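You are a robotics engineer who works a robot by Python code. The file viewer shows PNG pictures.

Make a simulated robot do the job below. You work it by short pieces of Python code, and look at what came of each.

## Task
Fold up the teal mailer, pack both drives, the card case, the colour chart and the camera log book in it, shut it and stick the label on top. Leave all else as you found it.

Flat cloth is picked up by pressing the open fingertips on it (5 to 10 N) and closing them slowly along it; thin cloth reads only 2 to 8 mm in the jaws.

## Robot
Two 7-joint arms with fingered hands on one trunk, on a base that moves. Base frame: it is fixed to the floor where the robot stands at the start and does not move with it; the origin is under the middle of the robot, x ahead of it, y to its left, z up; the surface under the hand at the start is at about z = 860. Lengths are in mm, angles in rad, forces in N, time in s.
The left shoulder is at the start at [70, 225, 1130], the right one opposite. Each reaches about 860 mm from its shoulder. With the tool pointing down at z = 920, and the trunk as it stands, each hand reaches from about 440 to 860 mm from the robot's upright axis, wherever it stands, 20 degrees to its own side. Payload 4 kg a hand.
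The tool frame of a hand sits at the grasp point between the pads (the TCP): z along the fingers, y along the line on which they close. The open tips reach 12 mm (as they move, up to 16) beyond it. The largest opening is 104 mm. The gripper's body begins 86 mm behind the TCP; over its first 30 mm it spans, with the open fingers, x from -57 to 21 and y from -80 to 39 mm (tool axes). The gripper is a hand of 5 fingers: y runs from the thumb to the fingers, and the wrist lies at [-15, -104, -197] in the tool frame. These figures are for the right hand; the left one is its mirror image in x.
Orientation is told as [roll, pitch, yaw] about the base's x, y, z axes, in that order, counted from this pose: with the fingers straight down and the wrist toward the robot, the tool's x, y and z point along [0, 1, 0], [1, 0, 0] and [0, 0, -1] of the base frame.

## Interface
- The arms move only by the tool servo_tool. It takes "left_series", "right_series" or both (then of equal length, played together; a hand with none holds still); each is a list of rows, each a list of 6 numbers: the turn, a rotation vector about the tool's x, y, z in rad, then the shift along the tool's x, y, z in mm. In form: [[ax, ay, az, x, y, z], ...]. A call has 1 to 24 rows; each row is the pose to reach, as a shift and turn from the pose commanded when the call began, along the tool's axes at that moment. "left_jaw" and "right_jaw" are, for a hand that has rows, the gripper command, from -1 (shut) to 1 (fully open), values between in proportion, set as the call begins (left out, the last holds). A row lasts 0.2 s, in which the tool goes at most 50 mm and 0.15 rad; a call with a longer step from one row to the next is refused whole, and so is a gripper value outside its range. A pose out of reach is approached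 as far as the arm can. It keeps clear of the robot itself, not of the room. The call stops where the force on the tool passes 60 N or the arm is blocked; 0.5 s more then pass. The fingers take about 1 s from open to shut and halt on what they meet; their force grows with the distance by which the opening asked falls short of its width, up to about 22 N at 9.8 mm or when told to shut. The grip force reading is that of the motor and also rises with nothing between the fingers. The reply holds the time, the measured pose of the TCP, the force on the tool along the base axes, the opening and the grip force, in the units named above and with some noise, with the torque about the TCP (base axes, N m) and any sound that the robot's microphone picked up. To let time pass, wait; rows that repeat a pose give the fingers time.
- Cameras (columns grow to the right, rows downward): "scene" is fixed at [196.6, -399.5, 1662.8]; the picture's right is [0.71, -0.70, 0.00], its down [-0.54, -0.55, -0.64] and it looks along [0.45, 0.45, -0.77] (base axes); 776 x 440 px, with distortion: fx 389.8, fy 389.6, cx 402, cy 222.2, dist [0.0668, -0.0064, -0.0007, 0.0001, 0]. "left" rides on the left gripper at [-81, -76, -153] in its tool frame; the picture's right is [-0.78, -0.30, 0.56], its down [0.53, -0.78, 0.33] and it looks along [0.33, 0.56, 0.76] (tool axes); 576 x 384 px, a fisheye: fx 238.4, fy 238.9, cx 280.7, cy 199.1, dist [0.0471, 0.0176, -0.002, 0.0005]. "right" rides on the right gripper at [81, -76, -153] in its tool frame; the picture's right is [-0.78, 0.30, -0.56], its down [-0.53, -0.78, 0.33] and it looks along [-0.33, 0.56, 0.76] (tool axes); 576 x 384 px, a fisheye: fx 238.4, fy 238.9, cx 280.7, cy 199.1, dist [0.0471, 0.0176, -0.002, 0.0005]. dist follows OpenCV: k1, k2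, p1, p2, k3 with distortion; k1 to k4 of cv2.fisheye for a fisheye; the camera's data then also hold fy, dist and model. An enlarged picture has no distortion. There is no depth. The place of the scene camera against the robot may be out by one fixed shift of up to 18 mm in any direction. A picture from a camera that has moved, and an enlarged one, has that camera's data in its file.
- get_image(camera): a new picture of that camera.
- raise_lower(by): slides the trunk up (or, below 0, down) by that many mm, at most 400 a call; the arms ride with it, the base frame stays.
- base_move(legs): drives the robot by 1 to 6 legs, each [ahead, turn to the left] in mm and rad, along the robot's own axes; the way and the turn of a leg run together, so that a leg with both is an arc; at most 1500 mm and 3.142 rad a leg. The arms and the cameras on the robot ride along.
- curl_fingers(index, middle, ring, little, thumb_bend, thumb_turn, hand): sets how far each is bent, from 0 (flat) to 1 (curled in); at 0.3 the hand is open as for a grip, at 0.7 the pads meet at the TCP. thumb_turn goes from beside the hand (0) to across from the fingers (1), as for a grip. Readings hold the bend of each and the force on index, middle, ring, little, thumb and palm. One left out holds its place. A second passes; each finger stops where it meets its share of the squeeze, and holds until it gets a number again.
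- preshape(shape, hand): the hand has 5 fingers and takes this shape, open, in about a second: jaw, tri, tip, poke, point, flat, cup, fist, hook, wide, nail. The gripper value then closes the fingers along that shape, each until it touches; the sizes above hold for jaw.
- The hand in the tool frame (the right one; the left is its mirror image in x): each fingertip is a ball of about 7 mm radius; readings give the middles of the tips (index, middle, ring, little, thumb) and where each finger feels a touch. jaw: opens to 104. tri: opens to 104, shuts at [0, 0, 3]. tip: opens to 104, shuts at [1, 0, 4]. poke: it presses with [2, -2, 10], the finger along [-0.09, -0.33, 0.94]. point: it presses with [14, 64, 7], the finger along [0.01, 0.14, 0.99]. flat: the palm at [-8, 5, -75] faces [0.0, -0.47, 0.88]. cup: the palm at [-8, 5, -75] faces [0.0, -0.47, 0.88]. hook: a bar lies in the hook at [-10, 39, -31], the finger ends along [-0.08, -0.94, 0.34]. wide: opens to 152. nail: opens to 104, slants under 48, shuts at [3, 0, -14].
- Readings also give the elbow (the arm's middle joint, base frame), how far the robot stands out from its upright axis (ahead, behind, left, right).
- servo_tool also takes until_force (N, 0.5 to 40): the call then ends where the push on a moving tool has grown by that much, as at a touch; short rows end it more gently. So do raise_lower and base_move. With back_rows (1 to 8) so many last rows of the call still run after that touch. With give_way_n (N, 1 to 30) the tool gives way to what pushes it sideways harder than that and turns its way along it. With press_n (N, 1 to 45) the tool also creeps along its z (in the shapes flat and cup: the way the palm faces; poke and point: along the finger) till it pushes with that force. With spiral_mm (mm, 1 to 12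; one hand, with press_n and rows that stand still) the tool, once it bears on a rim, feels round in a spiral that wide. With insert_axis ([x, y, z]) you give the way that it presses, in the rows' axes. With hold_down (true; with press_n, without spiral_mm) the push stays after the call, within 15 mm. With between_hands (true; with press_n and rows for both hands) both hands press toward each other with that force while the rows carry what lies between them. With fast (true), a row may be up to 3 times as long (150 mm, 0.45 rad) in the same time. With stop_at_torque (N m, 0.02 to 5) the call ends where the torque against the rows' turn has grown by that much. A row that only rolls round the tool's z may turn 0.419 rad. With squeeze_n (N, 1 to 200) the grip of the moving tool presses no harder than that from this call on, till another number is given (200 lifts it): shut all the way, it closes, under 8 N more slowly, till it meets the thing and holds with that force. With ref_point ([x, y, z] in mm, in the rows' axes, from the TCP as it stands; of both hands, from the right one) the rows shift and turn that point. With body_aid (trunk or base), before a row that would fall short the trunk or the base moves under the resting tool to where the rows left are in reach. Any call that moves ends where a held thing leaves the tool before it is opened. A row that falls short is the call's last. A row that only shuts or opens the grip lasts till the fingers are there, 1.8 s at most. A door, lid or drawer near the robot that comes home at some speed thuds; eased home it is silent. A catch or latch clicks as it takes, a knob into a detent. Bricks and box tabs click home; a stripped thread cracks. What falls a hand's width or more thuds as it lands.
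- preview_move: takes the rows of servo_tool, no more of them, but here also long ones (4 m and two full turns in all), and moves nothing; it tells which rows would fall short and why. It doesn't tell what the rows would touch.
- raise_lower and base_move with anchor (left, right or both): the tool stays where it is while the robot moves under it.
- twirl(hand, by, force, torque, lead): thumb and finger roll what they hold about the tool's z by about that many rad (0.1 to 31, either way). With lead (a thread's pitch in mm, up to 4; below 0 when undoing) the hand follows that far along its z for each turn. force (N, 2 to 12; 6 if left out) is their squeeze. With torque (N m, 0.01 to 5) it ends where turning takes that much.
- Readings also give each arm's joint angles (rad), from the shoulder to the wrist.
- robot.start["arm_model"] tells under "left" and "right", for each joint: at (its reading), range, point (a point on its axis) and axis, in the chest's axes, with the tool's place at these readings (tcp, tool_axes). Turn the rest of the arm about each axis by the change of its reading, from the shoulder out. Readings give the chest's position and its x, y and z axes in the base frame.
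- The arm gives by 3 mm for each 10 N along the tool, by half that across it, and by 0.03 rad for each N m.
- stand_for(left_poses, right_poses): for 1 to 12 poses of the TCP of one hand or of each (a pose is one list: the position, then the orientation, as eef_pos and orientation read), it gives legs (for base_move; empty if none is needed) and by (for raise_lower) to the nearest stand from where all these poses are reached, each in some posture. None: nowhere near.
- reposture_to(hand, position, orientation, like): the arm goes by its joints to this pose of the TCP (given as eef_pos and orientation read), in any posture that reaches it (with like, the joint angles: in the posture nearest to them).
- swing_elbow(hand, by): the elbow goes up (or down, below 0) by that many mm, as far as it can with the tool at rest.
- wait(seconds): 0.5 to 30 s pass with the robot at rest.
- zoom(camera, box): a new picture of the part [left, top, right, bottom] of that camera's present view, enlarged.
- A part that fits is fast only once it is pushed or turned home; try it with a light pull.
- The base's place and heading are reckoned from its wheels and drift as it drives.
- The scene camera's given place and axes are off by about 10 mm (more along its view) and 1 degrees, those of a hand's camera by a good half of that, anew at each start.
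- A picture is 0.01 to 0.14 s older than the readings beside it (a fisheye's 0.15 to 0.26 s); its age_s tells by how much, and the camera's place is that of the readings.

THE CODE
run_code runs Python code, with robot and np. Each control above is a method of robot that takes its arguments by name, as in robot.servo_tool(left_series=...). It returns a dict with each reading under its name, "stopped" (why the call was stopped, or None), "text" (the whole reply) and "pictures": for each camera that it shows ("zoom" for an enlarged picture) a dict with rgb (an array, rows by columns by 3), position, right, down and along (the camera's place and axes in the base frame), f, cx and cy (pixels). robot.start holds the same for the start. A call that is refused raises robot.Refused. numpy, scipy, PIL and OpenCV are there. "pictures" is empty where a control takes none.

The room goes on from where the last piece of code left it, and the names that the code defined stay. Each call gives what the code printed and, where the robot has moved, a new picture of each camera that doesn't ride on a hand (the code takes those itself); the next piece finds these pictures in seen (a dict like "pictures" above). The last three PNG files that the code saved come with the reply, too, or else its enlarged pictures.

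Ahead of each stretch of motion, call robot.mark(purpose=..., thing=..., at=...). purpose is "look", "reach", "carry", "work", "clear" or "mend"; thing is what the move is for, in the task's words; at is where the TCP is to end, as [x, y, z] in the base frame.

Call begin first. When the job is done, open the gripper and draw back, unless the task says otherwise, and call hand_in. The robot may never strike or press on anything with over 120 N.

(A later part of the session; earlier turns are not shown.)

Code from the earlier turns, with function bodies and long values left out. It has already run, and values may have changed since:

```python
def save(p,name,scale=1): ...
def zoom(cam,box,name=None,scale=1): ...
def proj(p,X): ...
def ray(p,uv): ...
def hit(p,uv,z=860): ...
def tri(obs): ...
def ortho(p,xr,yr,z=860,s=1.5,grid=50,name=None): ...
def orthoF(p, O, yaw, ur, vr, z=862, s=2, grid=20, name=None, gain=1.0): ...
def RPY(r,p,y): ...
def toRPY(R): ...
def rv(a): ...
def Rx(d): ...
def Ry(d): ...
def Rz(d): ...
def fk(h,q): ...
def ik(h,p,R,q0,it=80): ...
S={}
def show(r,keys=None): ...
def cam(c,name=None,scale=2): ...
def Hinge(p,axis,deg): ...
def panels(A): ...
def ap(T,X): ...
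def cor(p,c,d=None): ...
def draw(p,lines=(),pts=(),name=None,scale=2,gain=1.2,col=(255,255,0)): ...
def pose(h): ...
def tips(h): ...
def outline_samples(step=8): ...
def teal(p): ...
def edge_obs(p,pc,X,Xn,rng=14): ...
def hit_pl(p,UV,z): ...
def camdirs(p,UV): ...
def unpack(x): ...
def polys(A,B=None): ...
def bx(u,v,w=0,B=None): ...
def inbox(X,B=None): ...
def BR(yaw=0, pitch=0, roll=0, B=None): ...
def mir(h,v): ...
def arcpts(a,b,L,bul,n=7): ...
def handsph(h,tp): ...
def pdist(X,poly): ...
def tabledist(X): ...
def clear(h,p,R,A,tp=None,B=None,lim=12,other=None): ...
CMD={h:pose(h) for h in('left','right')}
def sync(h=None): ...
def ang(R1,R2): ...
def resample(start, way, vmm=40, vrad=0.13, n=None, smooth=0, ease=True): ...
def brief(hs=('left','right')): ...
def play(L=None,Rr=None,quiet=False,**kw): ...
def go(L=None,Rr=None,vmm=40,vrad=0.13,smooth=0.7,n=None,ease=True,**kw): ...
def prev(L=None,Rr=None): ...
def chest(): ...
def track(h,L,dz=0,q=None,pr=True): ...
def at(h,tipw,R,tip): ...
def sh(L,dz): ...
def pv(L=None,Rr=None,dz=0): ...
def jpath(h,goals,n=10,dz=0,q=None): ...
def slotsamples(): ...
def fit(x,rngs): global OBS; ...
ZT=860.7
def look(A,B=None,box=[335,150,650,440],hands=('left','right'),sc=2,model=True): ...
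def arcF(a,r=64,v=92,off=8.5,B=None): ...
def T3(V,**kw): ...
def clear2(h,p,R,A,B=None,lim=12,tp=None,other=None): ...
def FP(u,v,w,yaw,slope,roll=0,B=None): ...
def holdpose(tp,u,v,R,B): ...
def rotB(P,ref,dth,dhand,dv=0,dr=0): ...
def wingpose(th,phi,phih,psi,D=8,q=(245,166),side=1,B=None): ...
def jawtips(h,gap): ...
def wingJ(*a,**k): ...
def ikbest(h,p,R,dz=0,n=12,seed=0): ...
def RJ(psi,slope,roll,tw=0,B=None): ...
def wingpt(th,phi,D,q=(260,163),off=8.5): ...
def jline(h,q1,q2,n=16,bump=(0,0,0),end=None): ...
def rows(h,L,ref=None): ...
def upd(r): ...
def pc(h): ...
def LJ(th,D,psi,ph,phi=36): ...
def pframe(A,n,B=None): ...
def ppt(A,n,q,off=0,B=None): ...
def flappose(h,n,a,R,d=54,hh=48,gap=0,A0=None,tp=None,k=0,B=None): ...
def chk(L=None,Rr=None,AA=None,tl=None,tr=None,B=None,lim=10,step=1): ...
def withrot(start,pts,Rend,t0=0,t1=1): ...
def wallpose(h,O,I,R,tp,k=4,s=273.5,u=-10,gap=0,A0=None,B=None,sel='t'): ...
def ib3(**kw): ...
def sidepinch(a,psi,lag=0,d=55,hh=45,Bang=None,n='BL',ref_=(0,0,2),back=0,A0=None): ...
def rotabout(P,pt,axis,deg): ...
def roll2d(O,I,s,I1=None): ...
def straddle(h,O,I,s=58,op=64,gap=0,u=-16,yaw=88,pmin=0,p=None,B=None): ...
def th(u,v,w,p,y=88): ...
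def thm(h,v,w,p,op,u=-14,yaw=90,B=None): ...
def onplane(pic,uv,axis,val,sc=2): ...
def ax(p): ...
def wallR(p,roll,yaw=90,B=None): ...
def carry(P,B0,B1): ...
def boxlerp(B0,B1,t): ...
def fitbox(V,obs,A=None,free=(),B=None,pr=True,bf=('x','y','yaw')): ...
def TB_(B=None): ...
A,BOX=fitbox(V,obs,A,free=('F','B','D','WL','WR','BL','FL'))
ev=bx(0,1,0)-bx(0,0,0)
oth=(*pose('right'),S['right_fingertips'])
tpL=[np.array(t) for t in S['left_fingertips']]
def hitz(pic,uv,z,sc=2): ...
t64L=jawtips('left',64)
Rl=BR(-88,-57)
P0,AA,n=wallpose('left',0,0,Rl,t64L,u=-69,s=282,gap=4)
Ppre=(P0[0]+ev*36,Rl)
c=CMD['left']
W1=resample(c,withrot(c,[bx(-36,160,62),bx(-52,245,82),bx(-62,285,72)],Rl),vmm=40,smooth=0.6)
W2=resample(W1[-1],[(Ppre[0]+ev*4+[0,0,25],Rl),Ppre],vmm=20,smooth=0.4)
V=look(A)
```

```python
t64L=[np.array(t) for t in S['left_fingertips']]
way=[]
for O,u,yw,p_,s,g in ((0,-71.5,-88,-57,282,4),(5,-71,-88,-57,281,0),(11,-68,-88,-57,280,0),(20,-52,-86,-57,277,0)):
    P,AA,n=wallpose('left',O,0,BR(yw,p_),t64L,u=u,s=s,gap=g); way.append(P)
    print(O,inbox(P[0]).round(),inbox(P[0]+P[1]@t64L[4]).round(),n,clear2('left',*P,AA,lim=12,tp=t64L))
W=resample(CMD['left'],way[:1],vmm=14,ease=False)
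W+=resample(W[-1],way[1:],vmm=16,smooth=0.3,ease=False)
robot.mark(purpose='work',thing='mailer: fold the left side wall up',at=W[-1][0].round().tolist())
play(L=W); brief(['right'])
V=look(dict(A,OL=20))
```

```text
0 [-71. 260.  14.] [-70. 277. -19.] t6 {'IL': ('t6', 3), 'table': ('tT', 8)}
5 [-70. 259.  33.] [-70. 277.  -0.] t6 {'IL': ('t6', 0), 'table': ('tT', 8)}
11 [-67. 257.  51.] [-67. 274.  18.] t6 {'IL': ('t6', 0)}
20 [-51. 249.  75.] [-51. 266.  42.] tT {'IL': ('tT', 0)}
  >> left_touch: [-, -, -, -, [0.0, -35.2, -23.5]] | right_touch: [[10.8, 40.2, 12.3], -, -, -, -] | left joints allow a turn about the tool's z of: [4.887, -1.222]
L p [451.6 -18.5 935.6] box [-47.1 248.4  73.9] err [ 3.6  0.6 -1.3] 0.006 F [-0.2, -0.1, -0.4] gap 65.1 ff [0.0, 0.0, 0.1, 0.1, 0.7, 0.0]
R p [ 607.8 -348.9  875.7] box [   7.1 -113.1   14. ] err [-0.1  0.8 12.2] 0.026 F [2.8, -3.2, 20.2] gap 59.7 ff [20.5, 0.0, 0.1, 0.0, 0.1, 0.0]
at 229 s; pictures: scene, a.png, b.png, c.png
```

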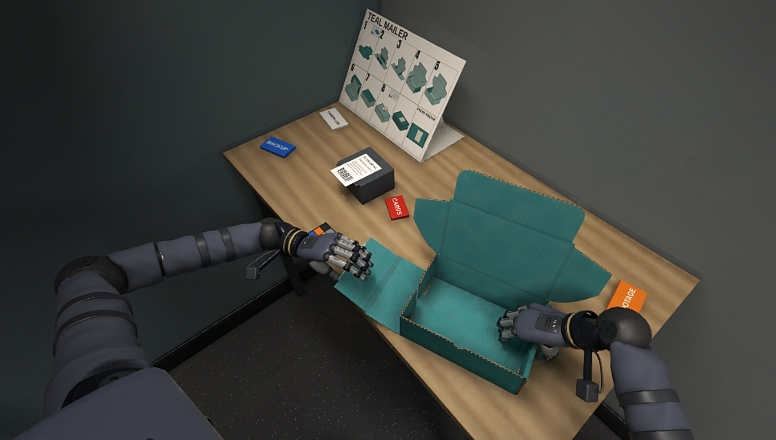

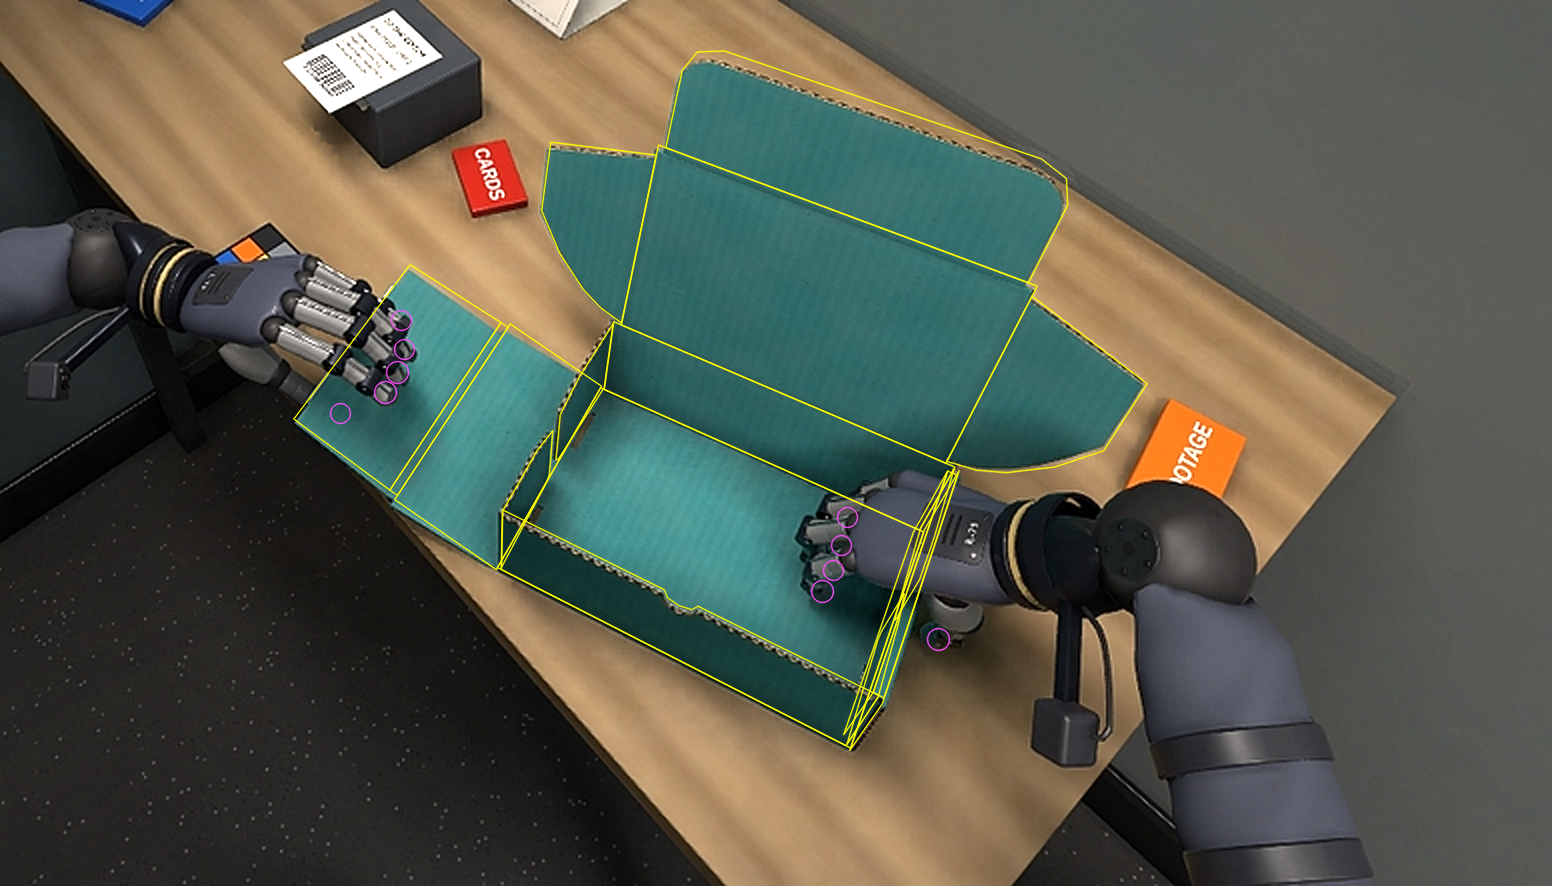

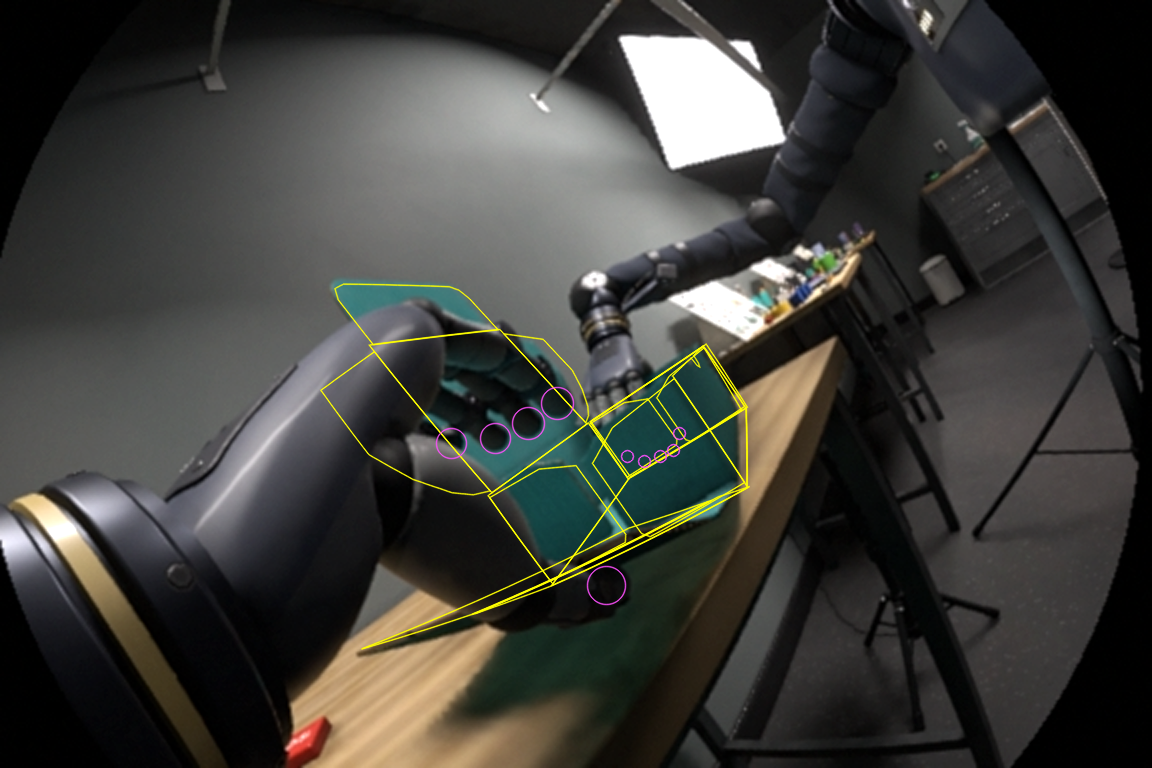

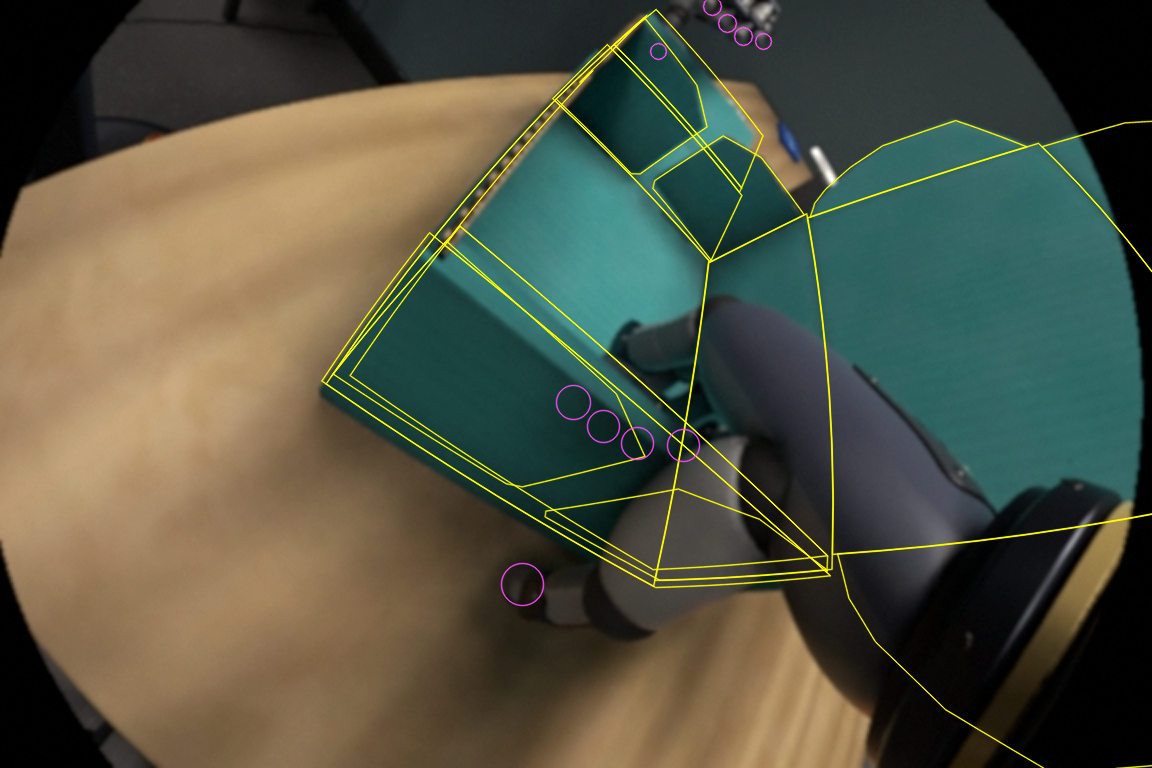

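```python
way=[];AAs=[]
for O,I,u,yw,p_,s in ((40,0,-30,-84,-54,274),(65,0,-18,-84,-48,273),(88,0,-14,-85,-42,272),(90,28,-14,-86,-37,272),(90,56,-14,-88,-31,272),(90,85,-14,-88,-25,272)):
    P,AA,n=wallpose('left',O,I,BR(yw,p_),t64L,u=u,s=s); way.append(P)
    print(O,I,inbox(P[0]).round(),inbox(P[0]+P[1]@t64L[4]).round(),n,clear2('left',*P,AA,lim=12,tp=t64L,other=oth))
W=resample(CMD['left'],way,vmm=22,smooth=0.4); print(len(W)); pv(L=W); track('left',W[::3])
play(L=W); brief(['right'])
V=look(dict(A,OL=90,IL=85))
```

```text
40 0 [-28. 222. 119.] [-29. 241.  87.] tT {'IL': ('tT', 0)}
65 0 [-16. 171. 157.] [-18. 193. 127.] tT {'IL': ('tT', 0)}
88 0 [-12. 112. 170.] [-14. 138. 143.] tT {'IL': ('tT', 0)}
90 28 [-13.  77. 166.] [-14. 105. 141.] tT {'IL': ('tT', 0)}
90 56 [-14.  51. 148.] [-14.  81. 126.] tT {'IL': ('tT', 0)}
90 85 [-14.  35. 120.] [-14.  67. 102.] tT {'IL': ('tT', 0)}
14
every row is in reach
  q [ 0.67  1.23 -0.96  1.7  -0.1   1.01  1.28] e 0 0.00 margin 0.82 elbow [ 157.  530. 1038.] wrist [441. 426. 967.]
  q [ 0.87  1.19 -1.01  1.77 -0.23  0.85  1.52] e 0 0.00 margin 0.74 elbow [ 183.  525. 1050.] wrist [ 461.  389. 1029.]
  q [ 1.18  1.1  -1.22  1.82 -0.41  0.7   1.78] e 0 0.00 margin 0.69 elbow [ 226.  511. 1074.] wrist [ 479.  331. 1084.]
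  q [ 1.47  0.95 -1.48  1.81 -0.55  0.59  2.01] e 0 0.00 margin 0.70 elbow [ 278.  481. 1111.] wrist [ 494.  259. 1117.]
  q [ 1.66  0.75 -1.72  1.75 -0.69  0.55  2.19] e 0 0.00 margin 0.77 elbow [ 324.  436. 1149.] wrist [ 510.  189. 1119.]
  >> left_touch: [-, -, -, -, [-4.1, -42.3, 11.4]] | right_touch: [[10.3, 40.4, 12.8], -, -, -, -] | left joints allow a turn about the tool's z of: [5.585, -0.698]
L p [ 546.  -213.4  980.4] box [-13.   34.5 118.7] err [ 0.6 -0.1 -1.7] 0.008 F [-0.3, 1.2, 1.5] gap 62.2 ff [0.1, 0.0, 0.0, 0.0, 2.0, 0.1]
R p [ 607.8 -349.1  875.7] box [   7.1 -113.2   14. ] err [-0.1  0.6 12.2] 0.026 F [2.7, -3.7, 21.0] gap 59.7 ff [20.3, 0.0, 0.0, 0.0, 0.0, 0.1]
at 233 s; pictures: scene, a.png, b.png, c.png
```

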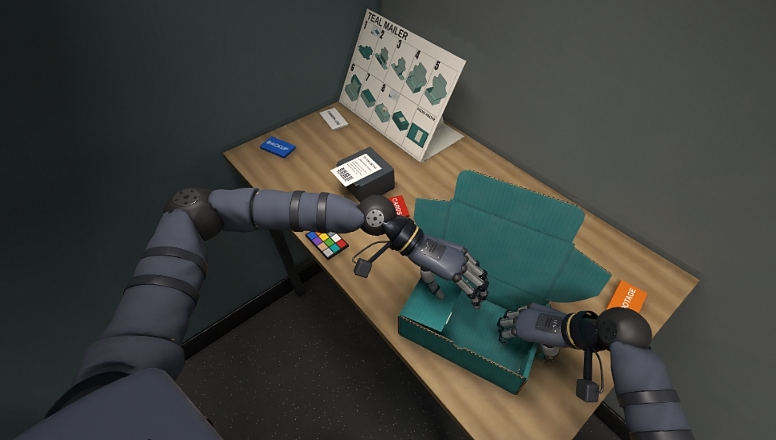

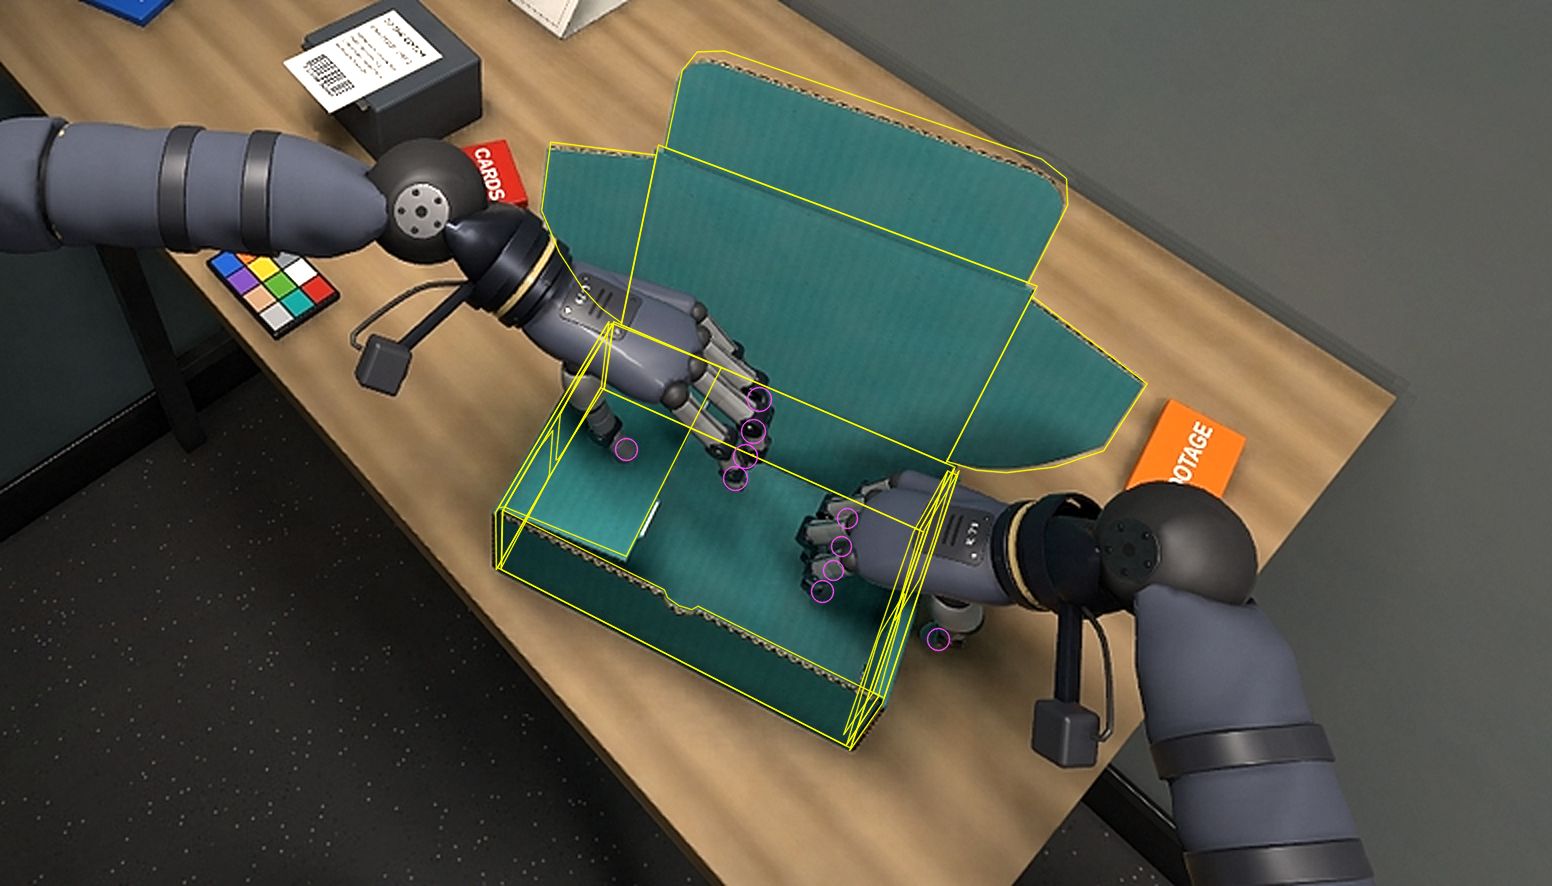

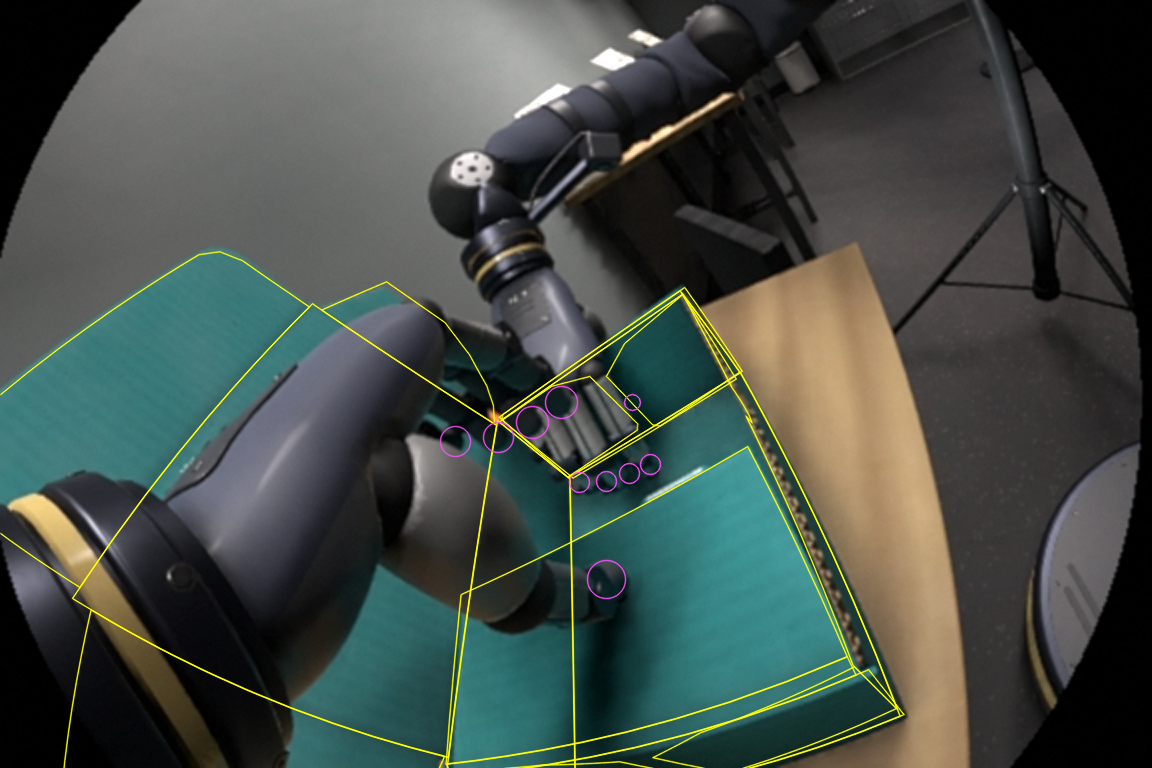

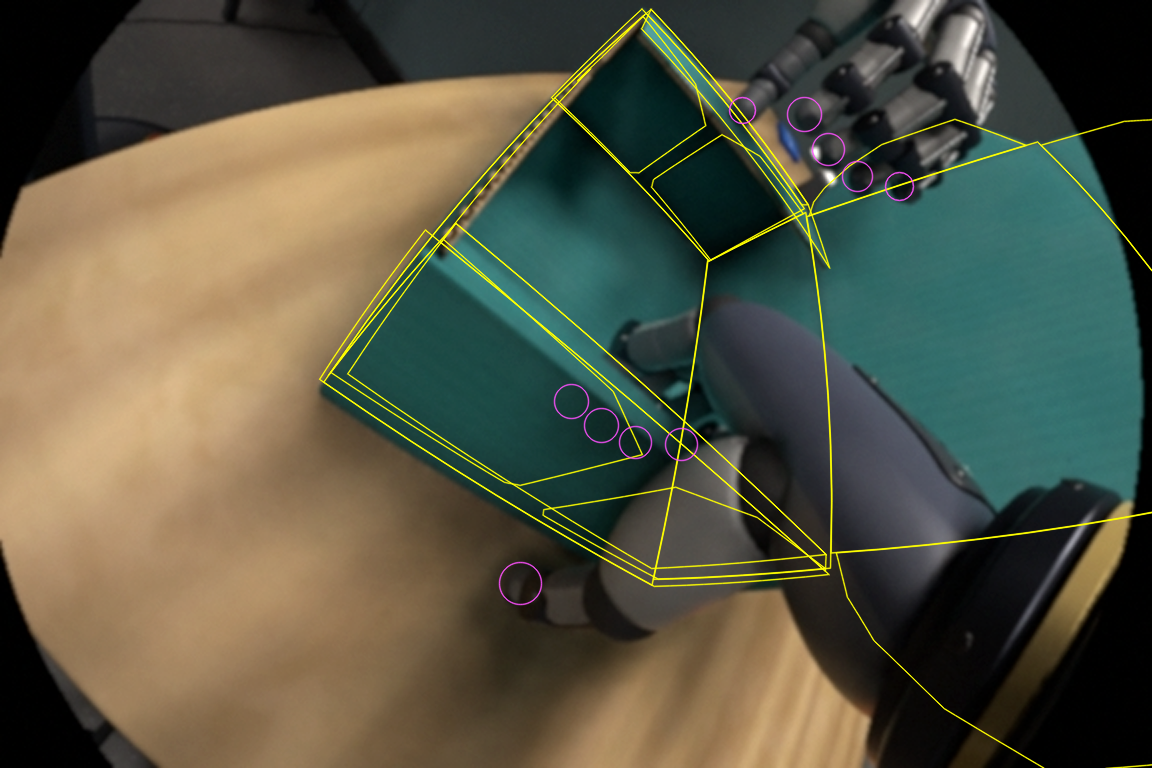

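```python
za=cor(zoom('left',[385,280,481,384]),'left'); draw(za,[],[],'a.png',2,gain=1.8)
zb=cor(zoom('scene',[390,265,460,345]),'scene'); draw(zb,[],[],'b.png',2,gain=2.0)
zc=cor(zoom('right',[290,0,430,140]),'right'); draw(zc,[],[],'c.png',2,gain=2.6)
```

```text
at 233 s; pictures: a.png, b.png, c.png
```

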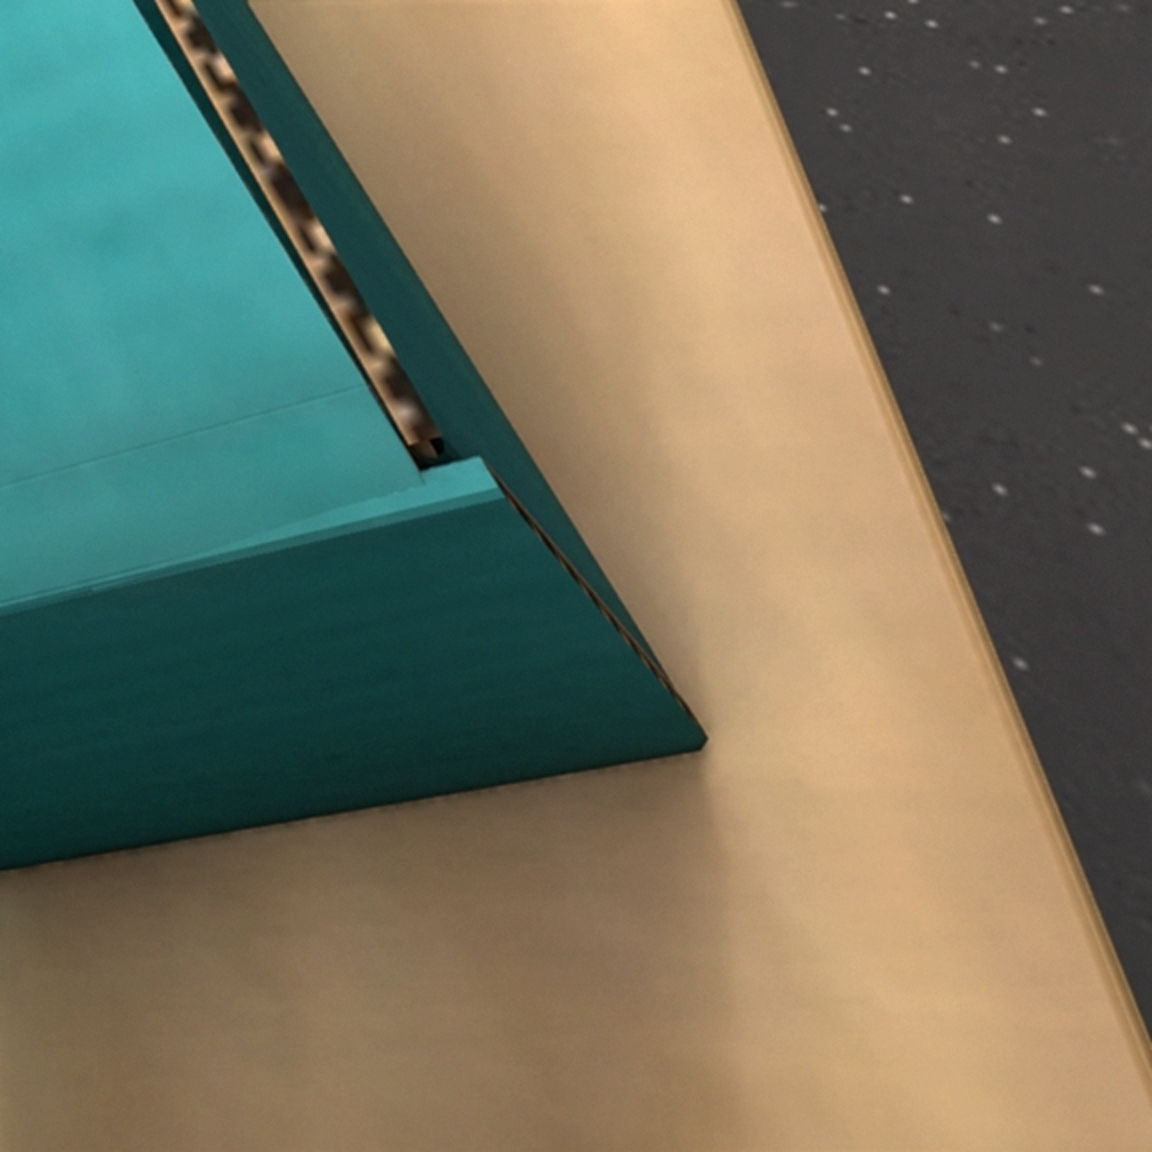

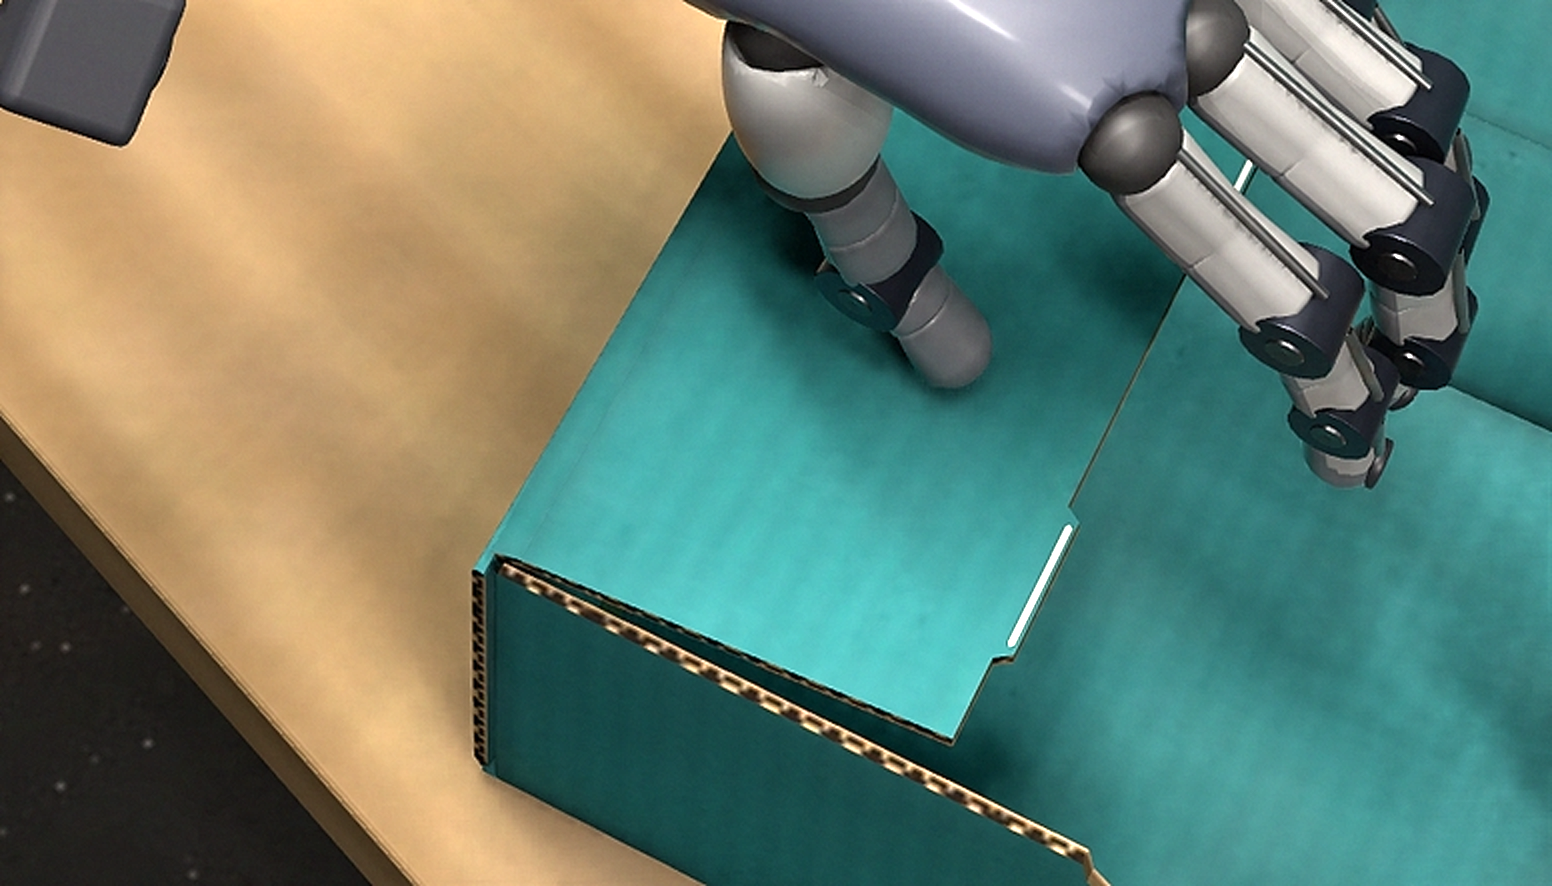

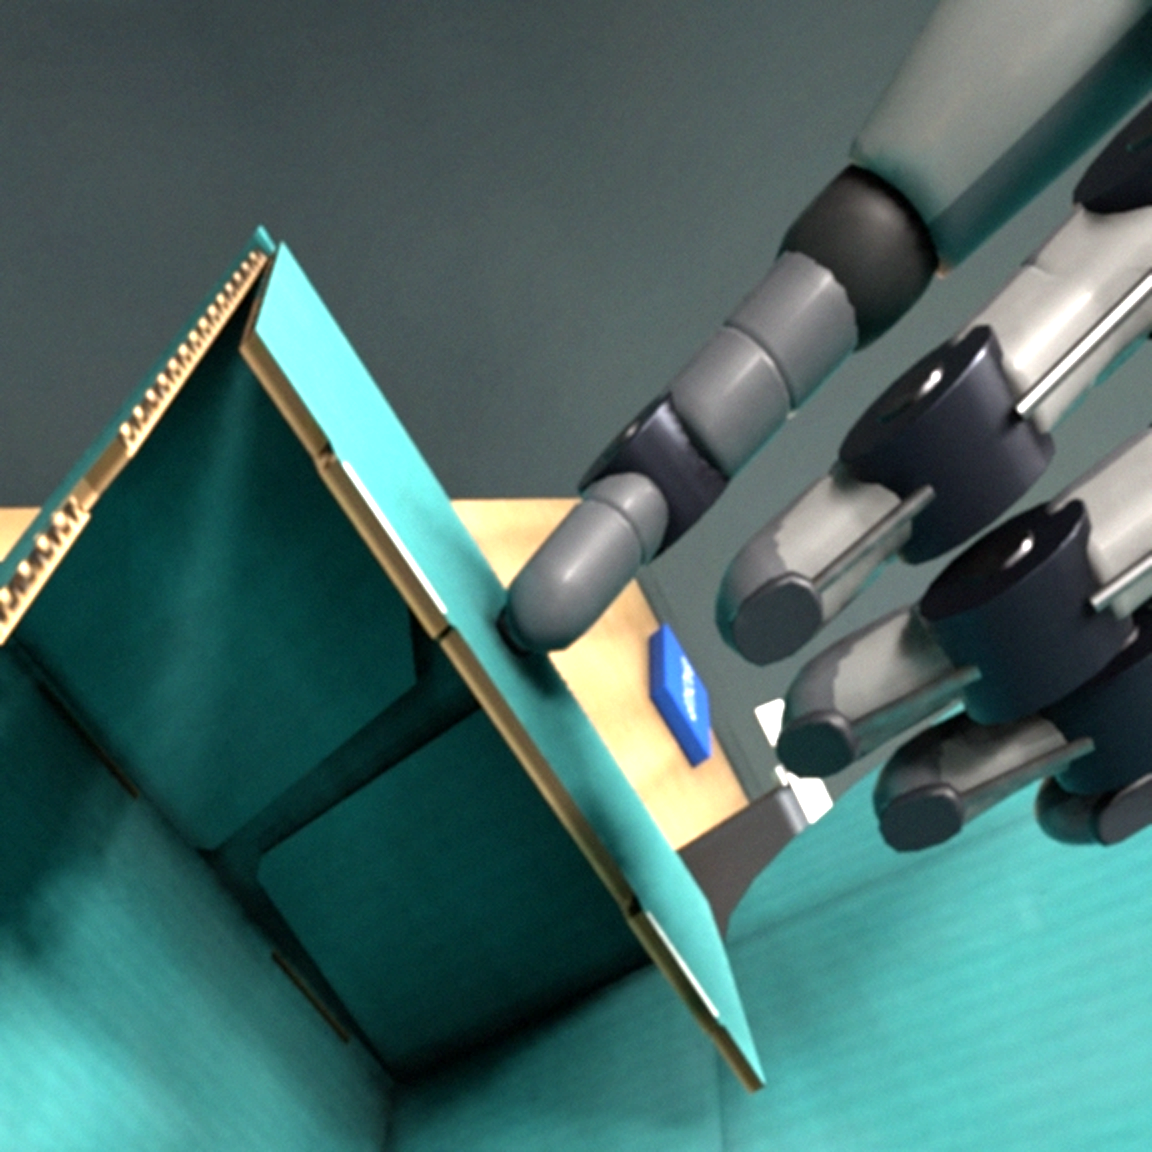

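```python
def thp(v,w,p,u=-14,yaw=88,tp=None,roll=0):
    tp=tp if tp is not None else t64L
    R=BR(-yaw,-p) if not roll else wallR(-p,roll,-yaw)
    return at('left',bx(u,v,w),R,tp[4])
t64L=jawtips('left',63)
way=[thp(80,122,33),thp(108,137,46),thp(140,130,58)]
W=resample(CMD['left'],way,vmm=24,smooth=0.4); pv(L=W+[thp(175,62,62)]); print(len(W))
robot.mark(purpose='reach',thing='mailer: left inner wall, span it to roll it in',at=thp(172,64,58)[0].round().tolist())
play(L=W)
V=look(dict(A,OL=68,IL=58))
```

```text
every row is in reach
6
  >> right_touch: [[10.2, 40.5, 10.8], -, -, -, -] | left joints allow a turn about the tool's z of: [5.236, -4.189]
L p [ 522.5 -133.4 1025.6] box [-12.4 117.9 163.9] err [ 1.9 -2.8 -0.9] 0.008 F [-1.4, 0.1, 0.6] gap 63.9 ff [0.0, 0.0, 0.0, 0.1, 0.3, 0.1]
at 234 s; pictures: scene, a.png, b.png, c.png
```

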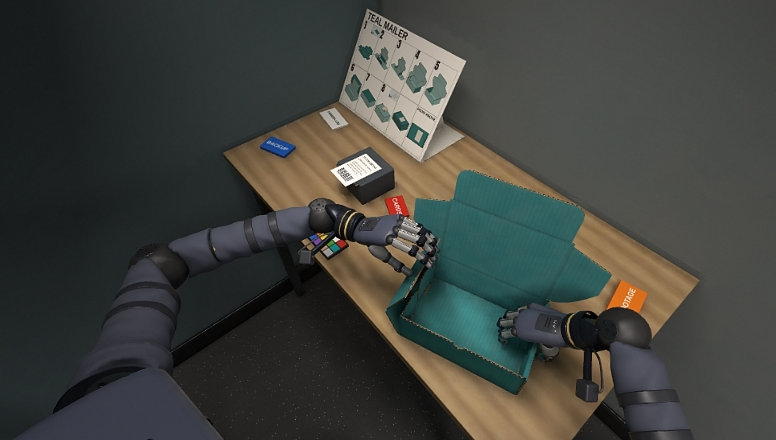

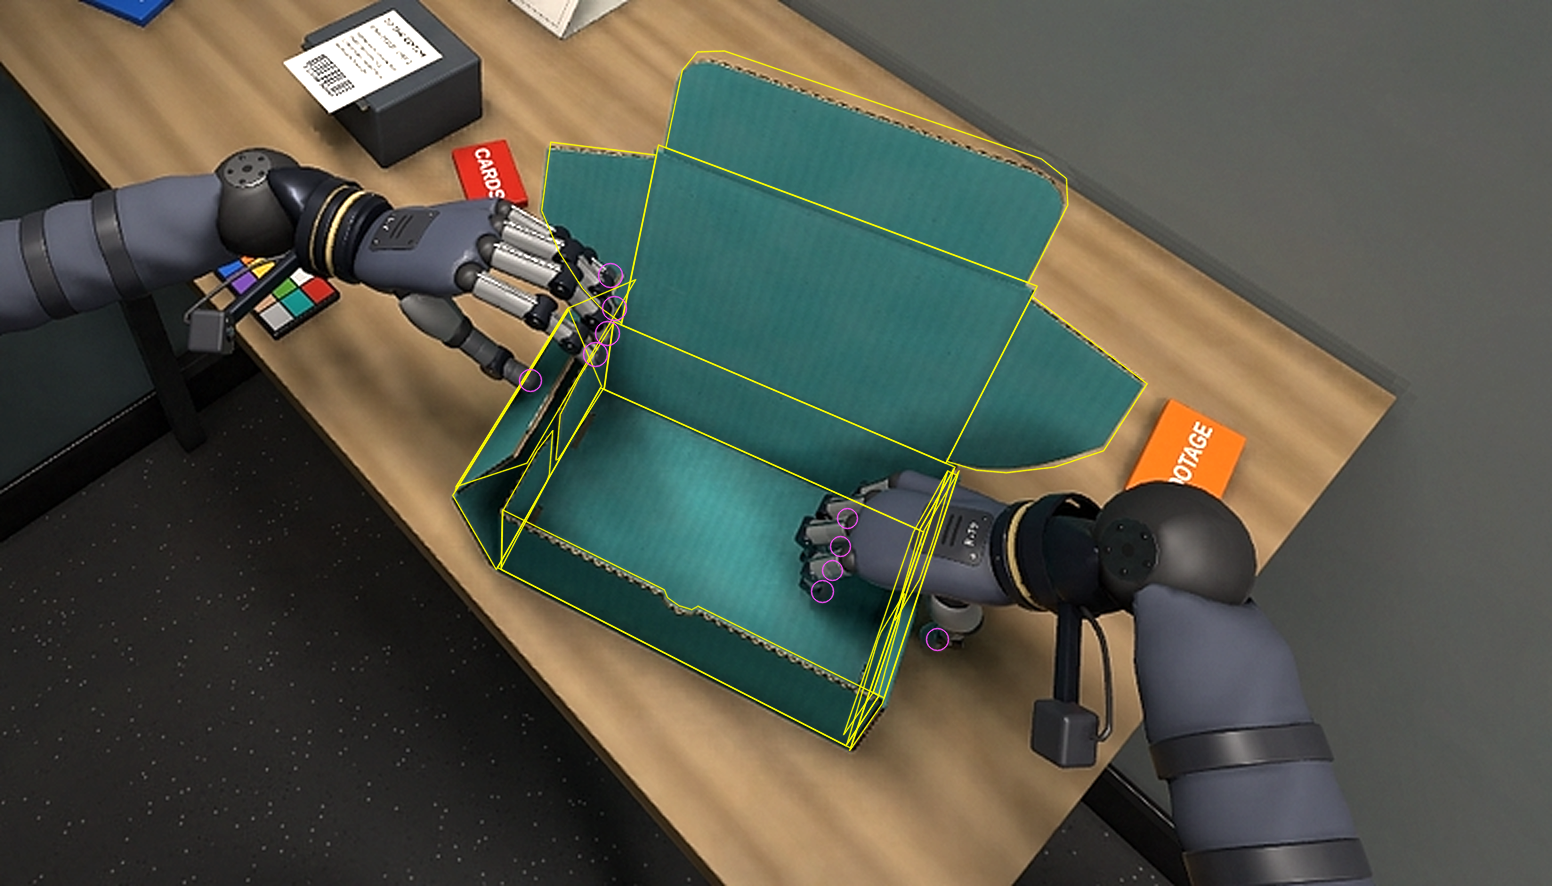

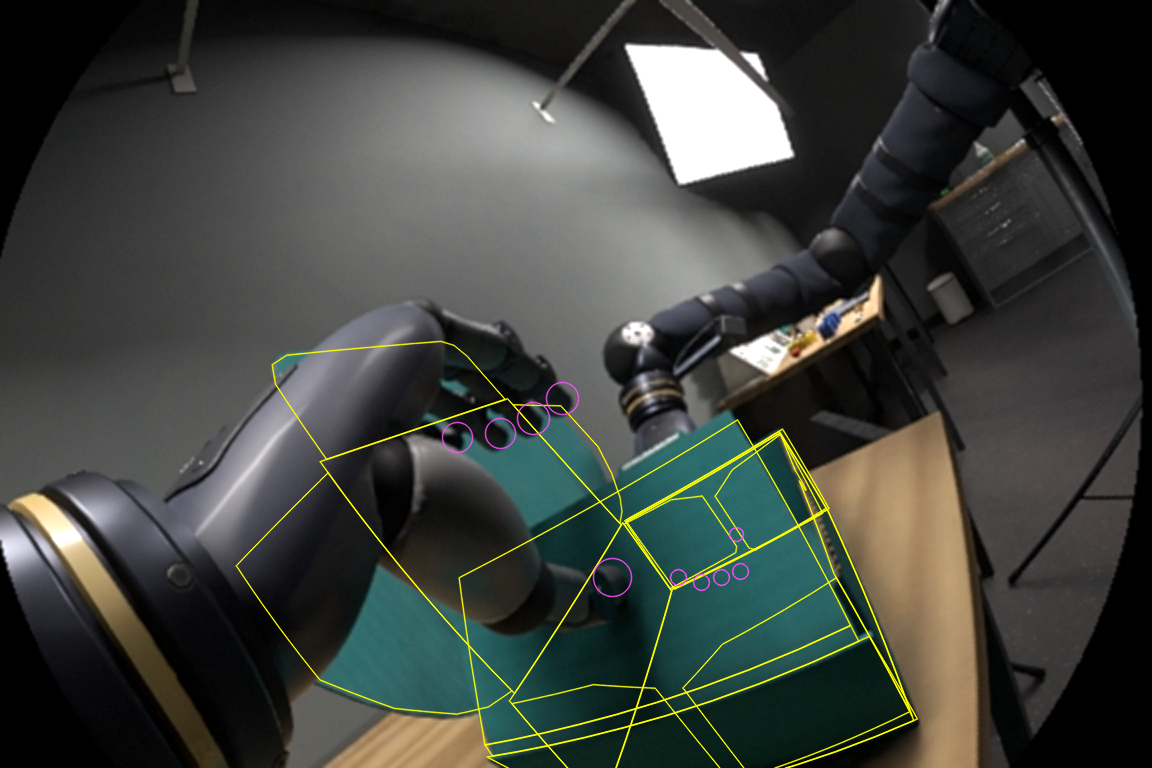

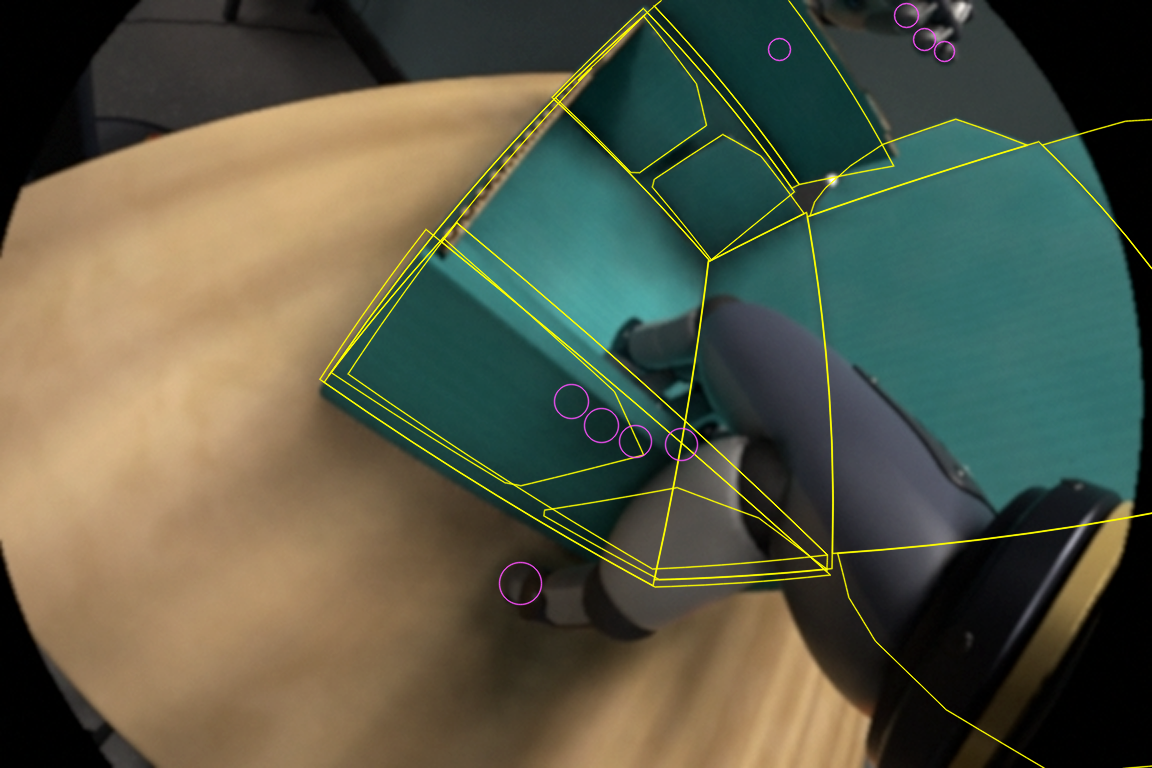

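```python
way=[thp(162,112,66),thp(177,80,66),thp(171,63,62)]
W1=resample(CMD['left'],way,vmm=24,smooth=0.4,ease=False)
W2=resample(W1[-1],[thp(151,65,46),thp(135,68,28),thp(130.5,70,14)],vmm=16,vrad=0.12,smooth=0.4)
chk(L=W1,AA=dict(A,OL=65,IL=47),tl=t64L,lim=5); pv(L=W1+W2)
play(L=W1,quiet=True)
robot.mark(purpose='work',thing='mailer: roll the left inner wall in',at=bx(-10,121,22).round().tolist())
play(L=W2); brief(['right']); print([inbox(t).round(1) for t in tips('left')])
V=look(dict(A,OL=90,IL=95))
```

```text
0 [('L', [-13.0, 139.0, 154.0], {'IL': ('tT', 1)})]
2 [('L', [-14.0, 160.0, 119.0], {'IL': ('mT', 1)})]
3 [('L', [-13.0, 155.0, 99.0], {'IL': ('rT', -7)})]
every row is in reach
  >> left_touch: [[-7.0, 40.2, -6.2], [11.0, 40.7, -6.3], [27.1, 41.1, -4.5], [42.4, 43.2, -8.5], [-1.2, -37.6, 10.0]] | right_touch: [[9.0, 38.0, 11.5], -, -, -, -] | left joints allow a turn about the tool's z of: [6.283, -4.363]
  >> left_touch: [-, -, -, -, [0.6, -56.5, 9.0]] | right_touch: [[9.9, 38.8, 12.0], -, -, -, [9.2, -23.0, -70.4]] | left joints allow a turn about the tool's z of: [5.585, -0.349]
L p [ 531.7 -150.4  954.4] box [-8.5 99.  92.7] err [ 2.2  7.1 10.8] 0.041 F [-4.3, 14.4, 22.7] gap 66.4 ff [0.0, 0.0, 0.0, 0.1, 27.8, 0.0]
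R p [ 605.  -350.8  875.3] box [   3.9 -114.1   13.6] err [-2.9 -1.1 11.8] 0.027 F [1.6, -9.2, 18.5] gap 57.5 ff [12.5, 0.0, 0.2, 0.0, 10.4, 0.0]
[array([-13.4,  68.3,  94.5]), array([ 3.4, 65.4, 96.6]), array([ 19.9,  62.4, 101.1]), array([ 35. ,  63.4, 113.5]), array([ -8.4, 149.9,  80. ])]
at 238 s; pictures: scene, a.png, b.png, c.png
```

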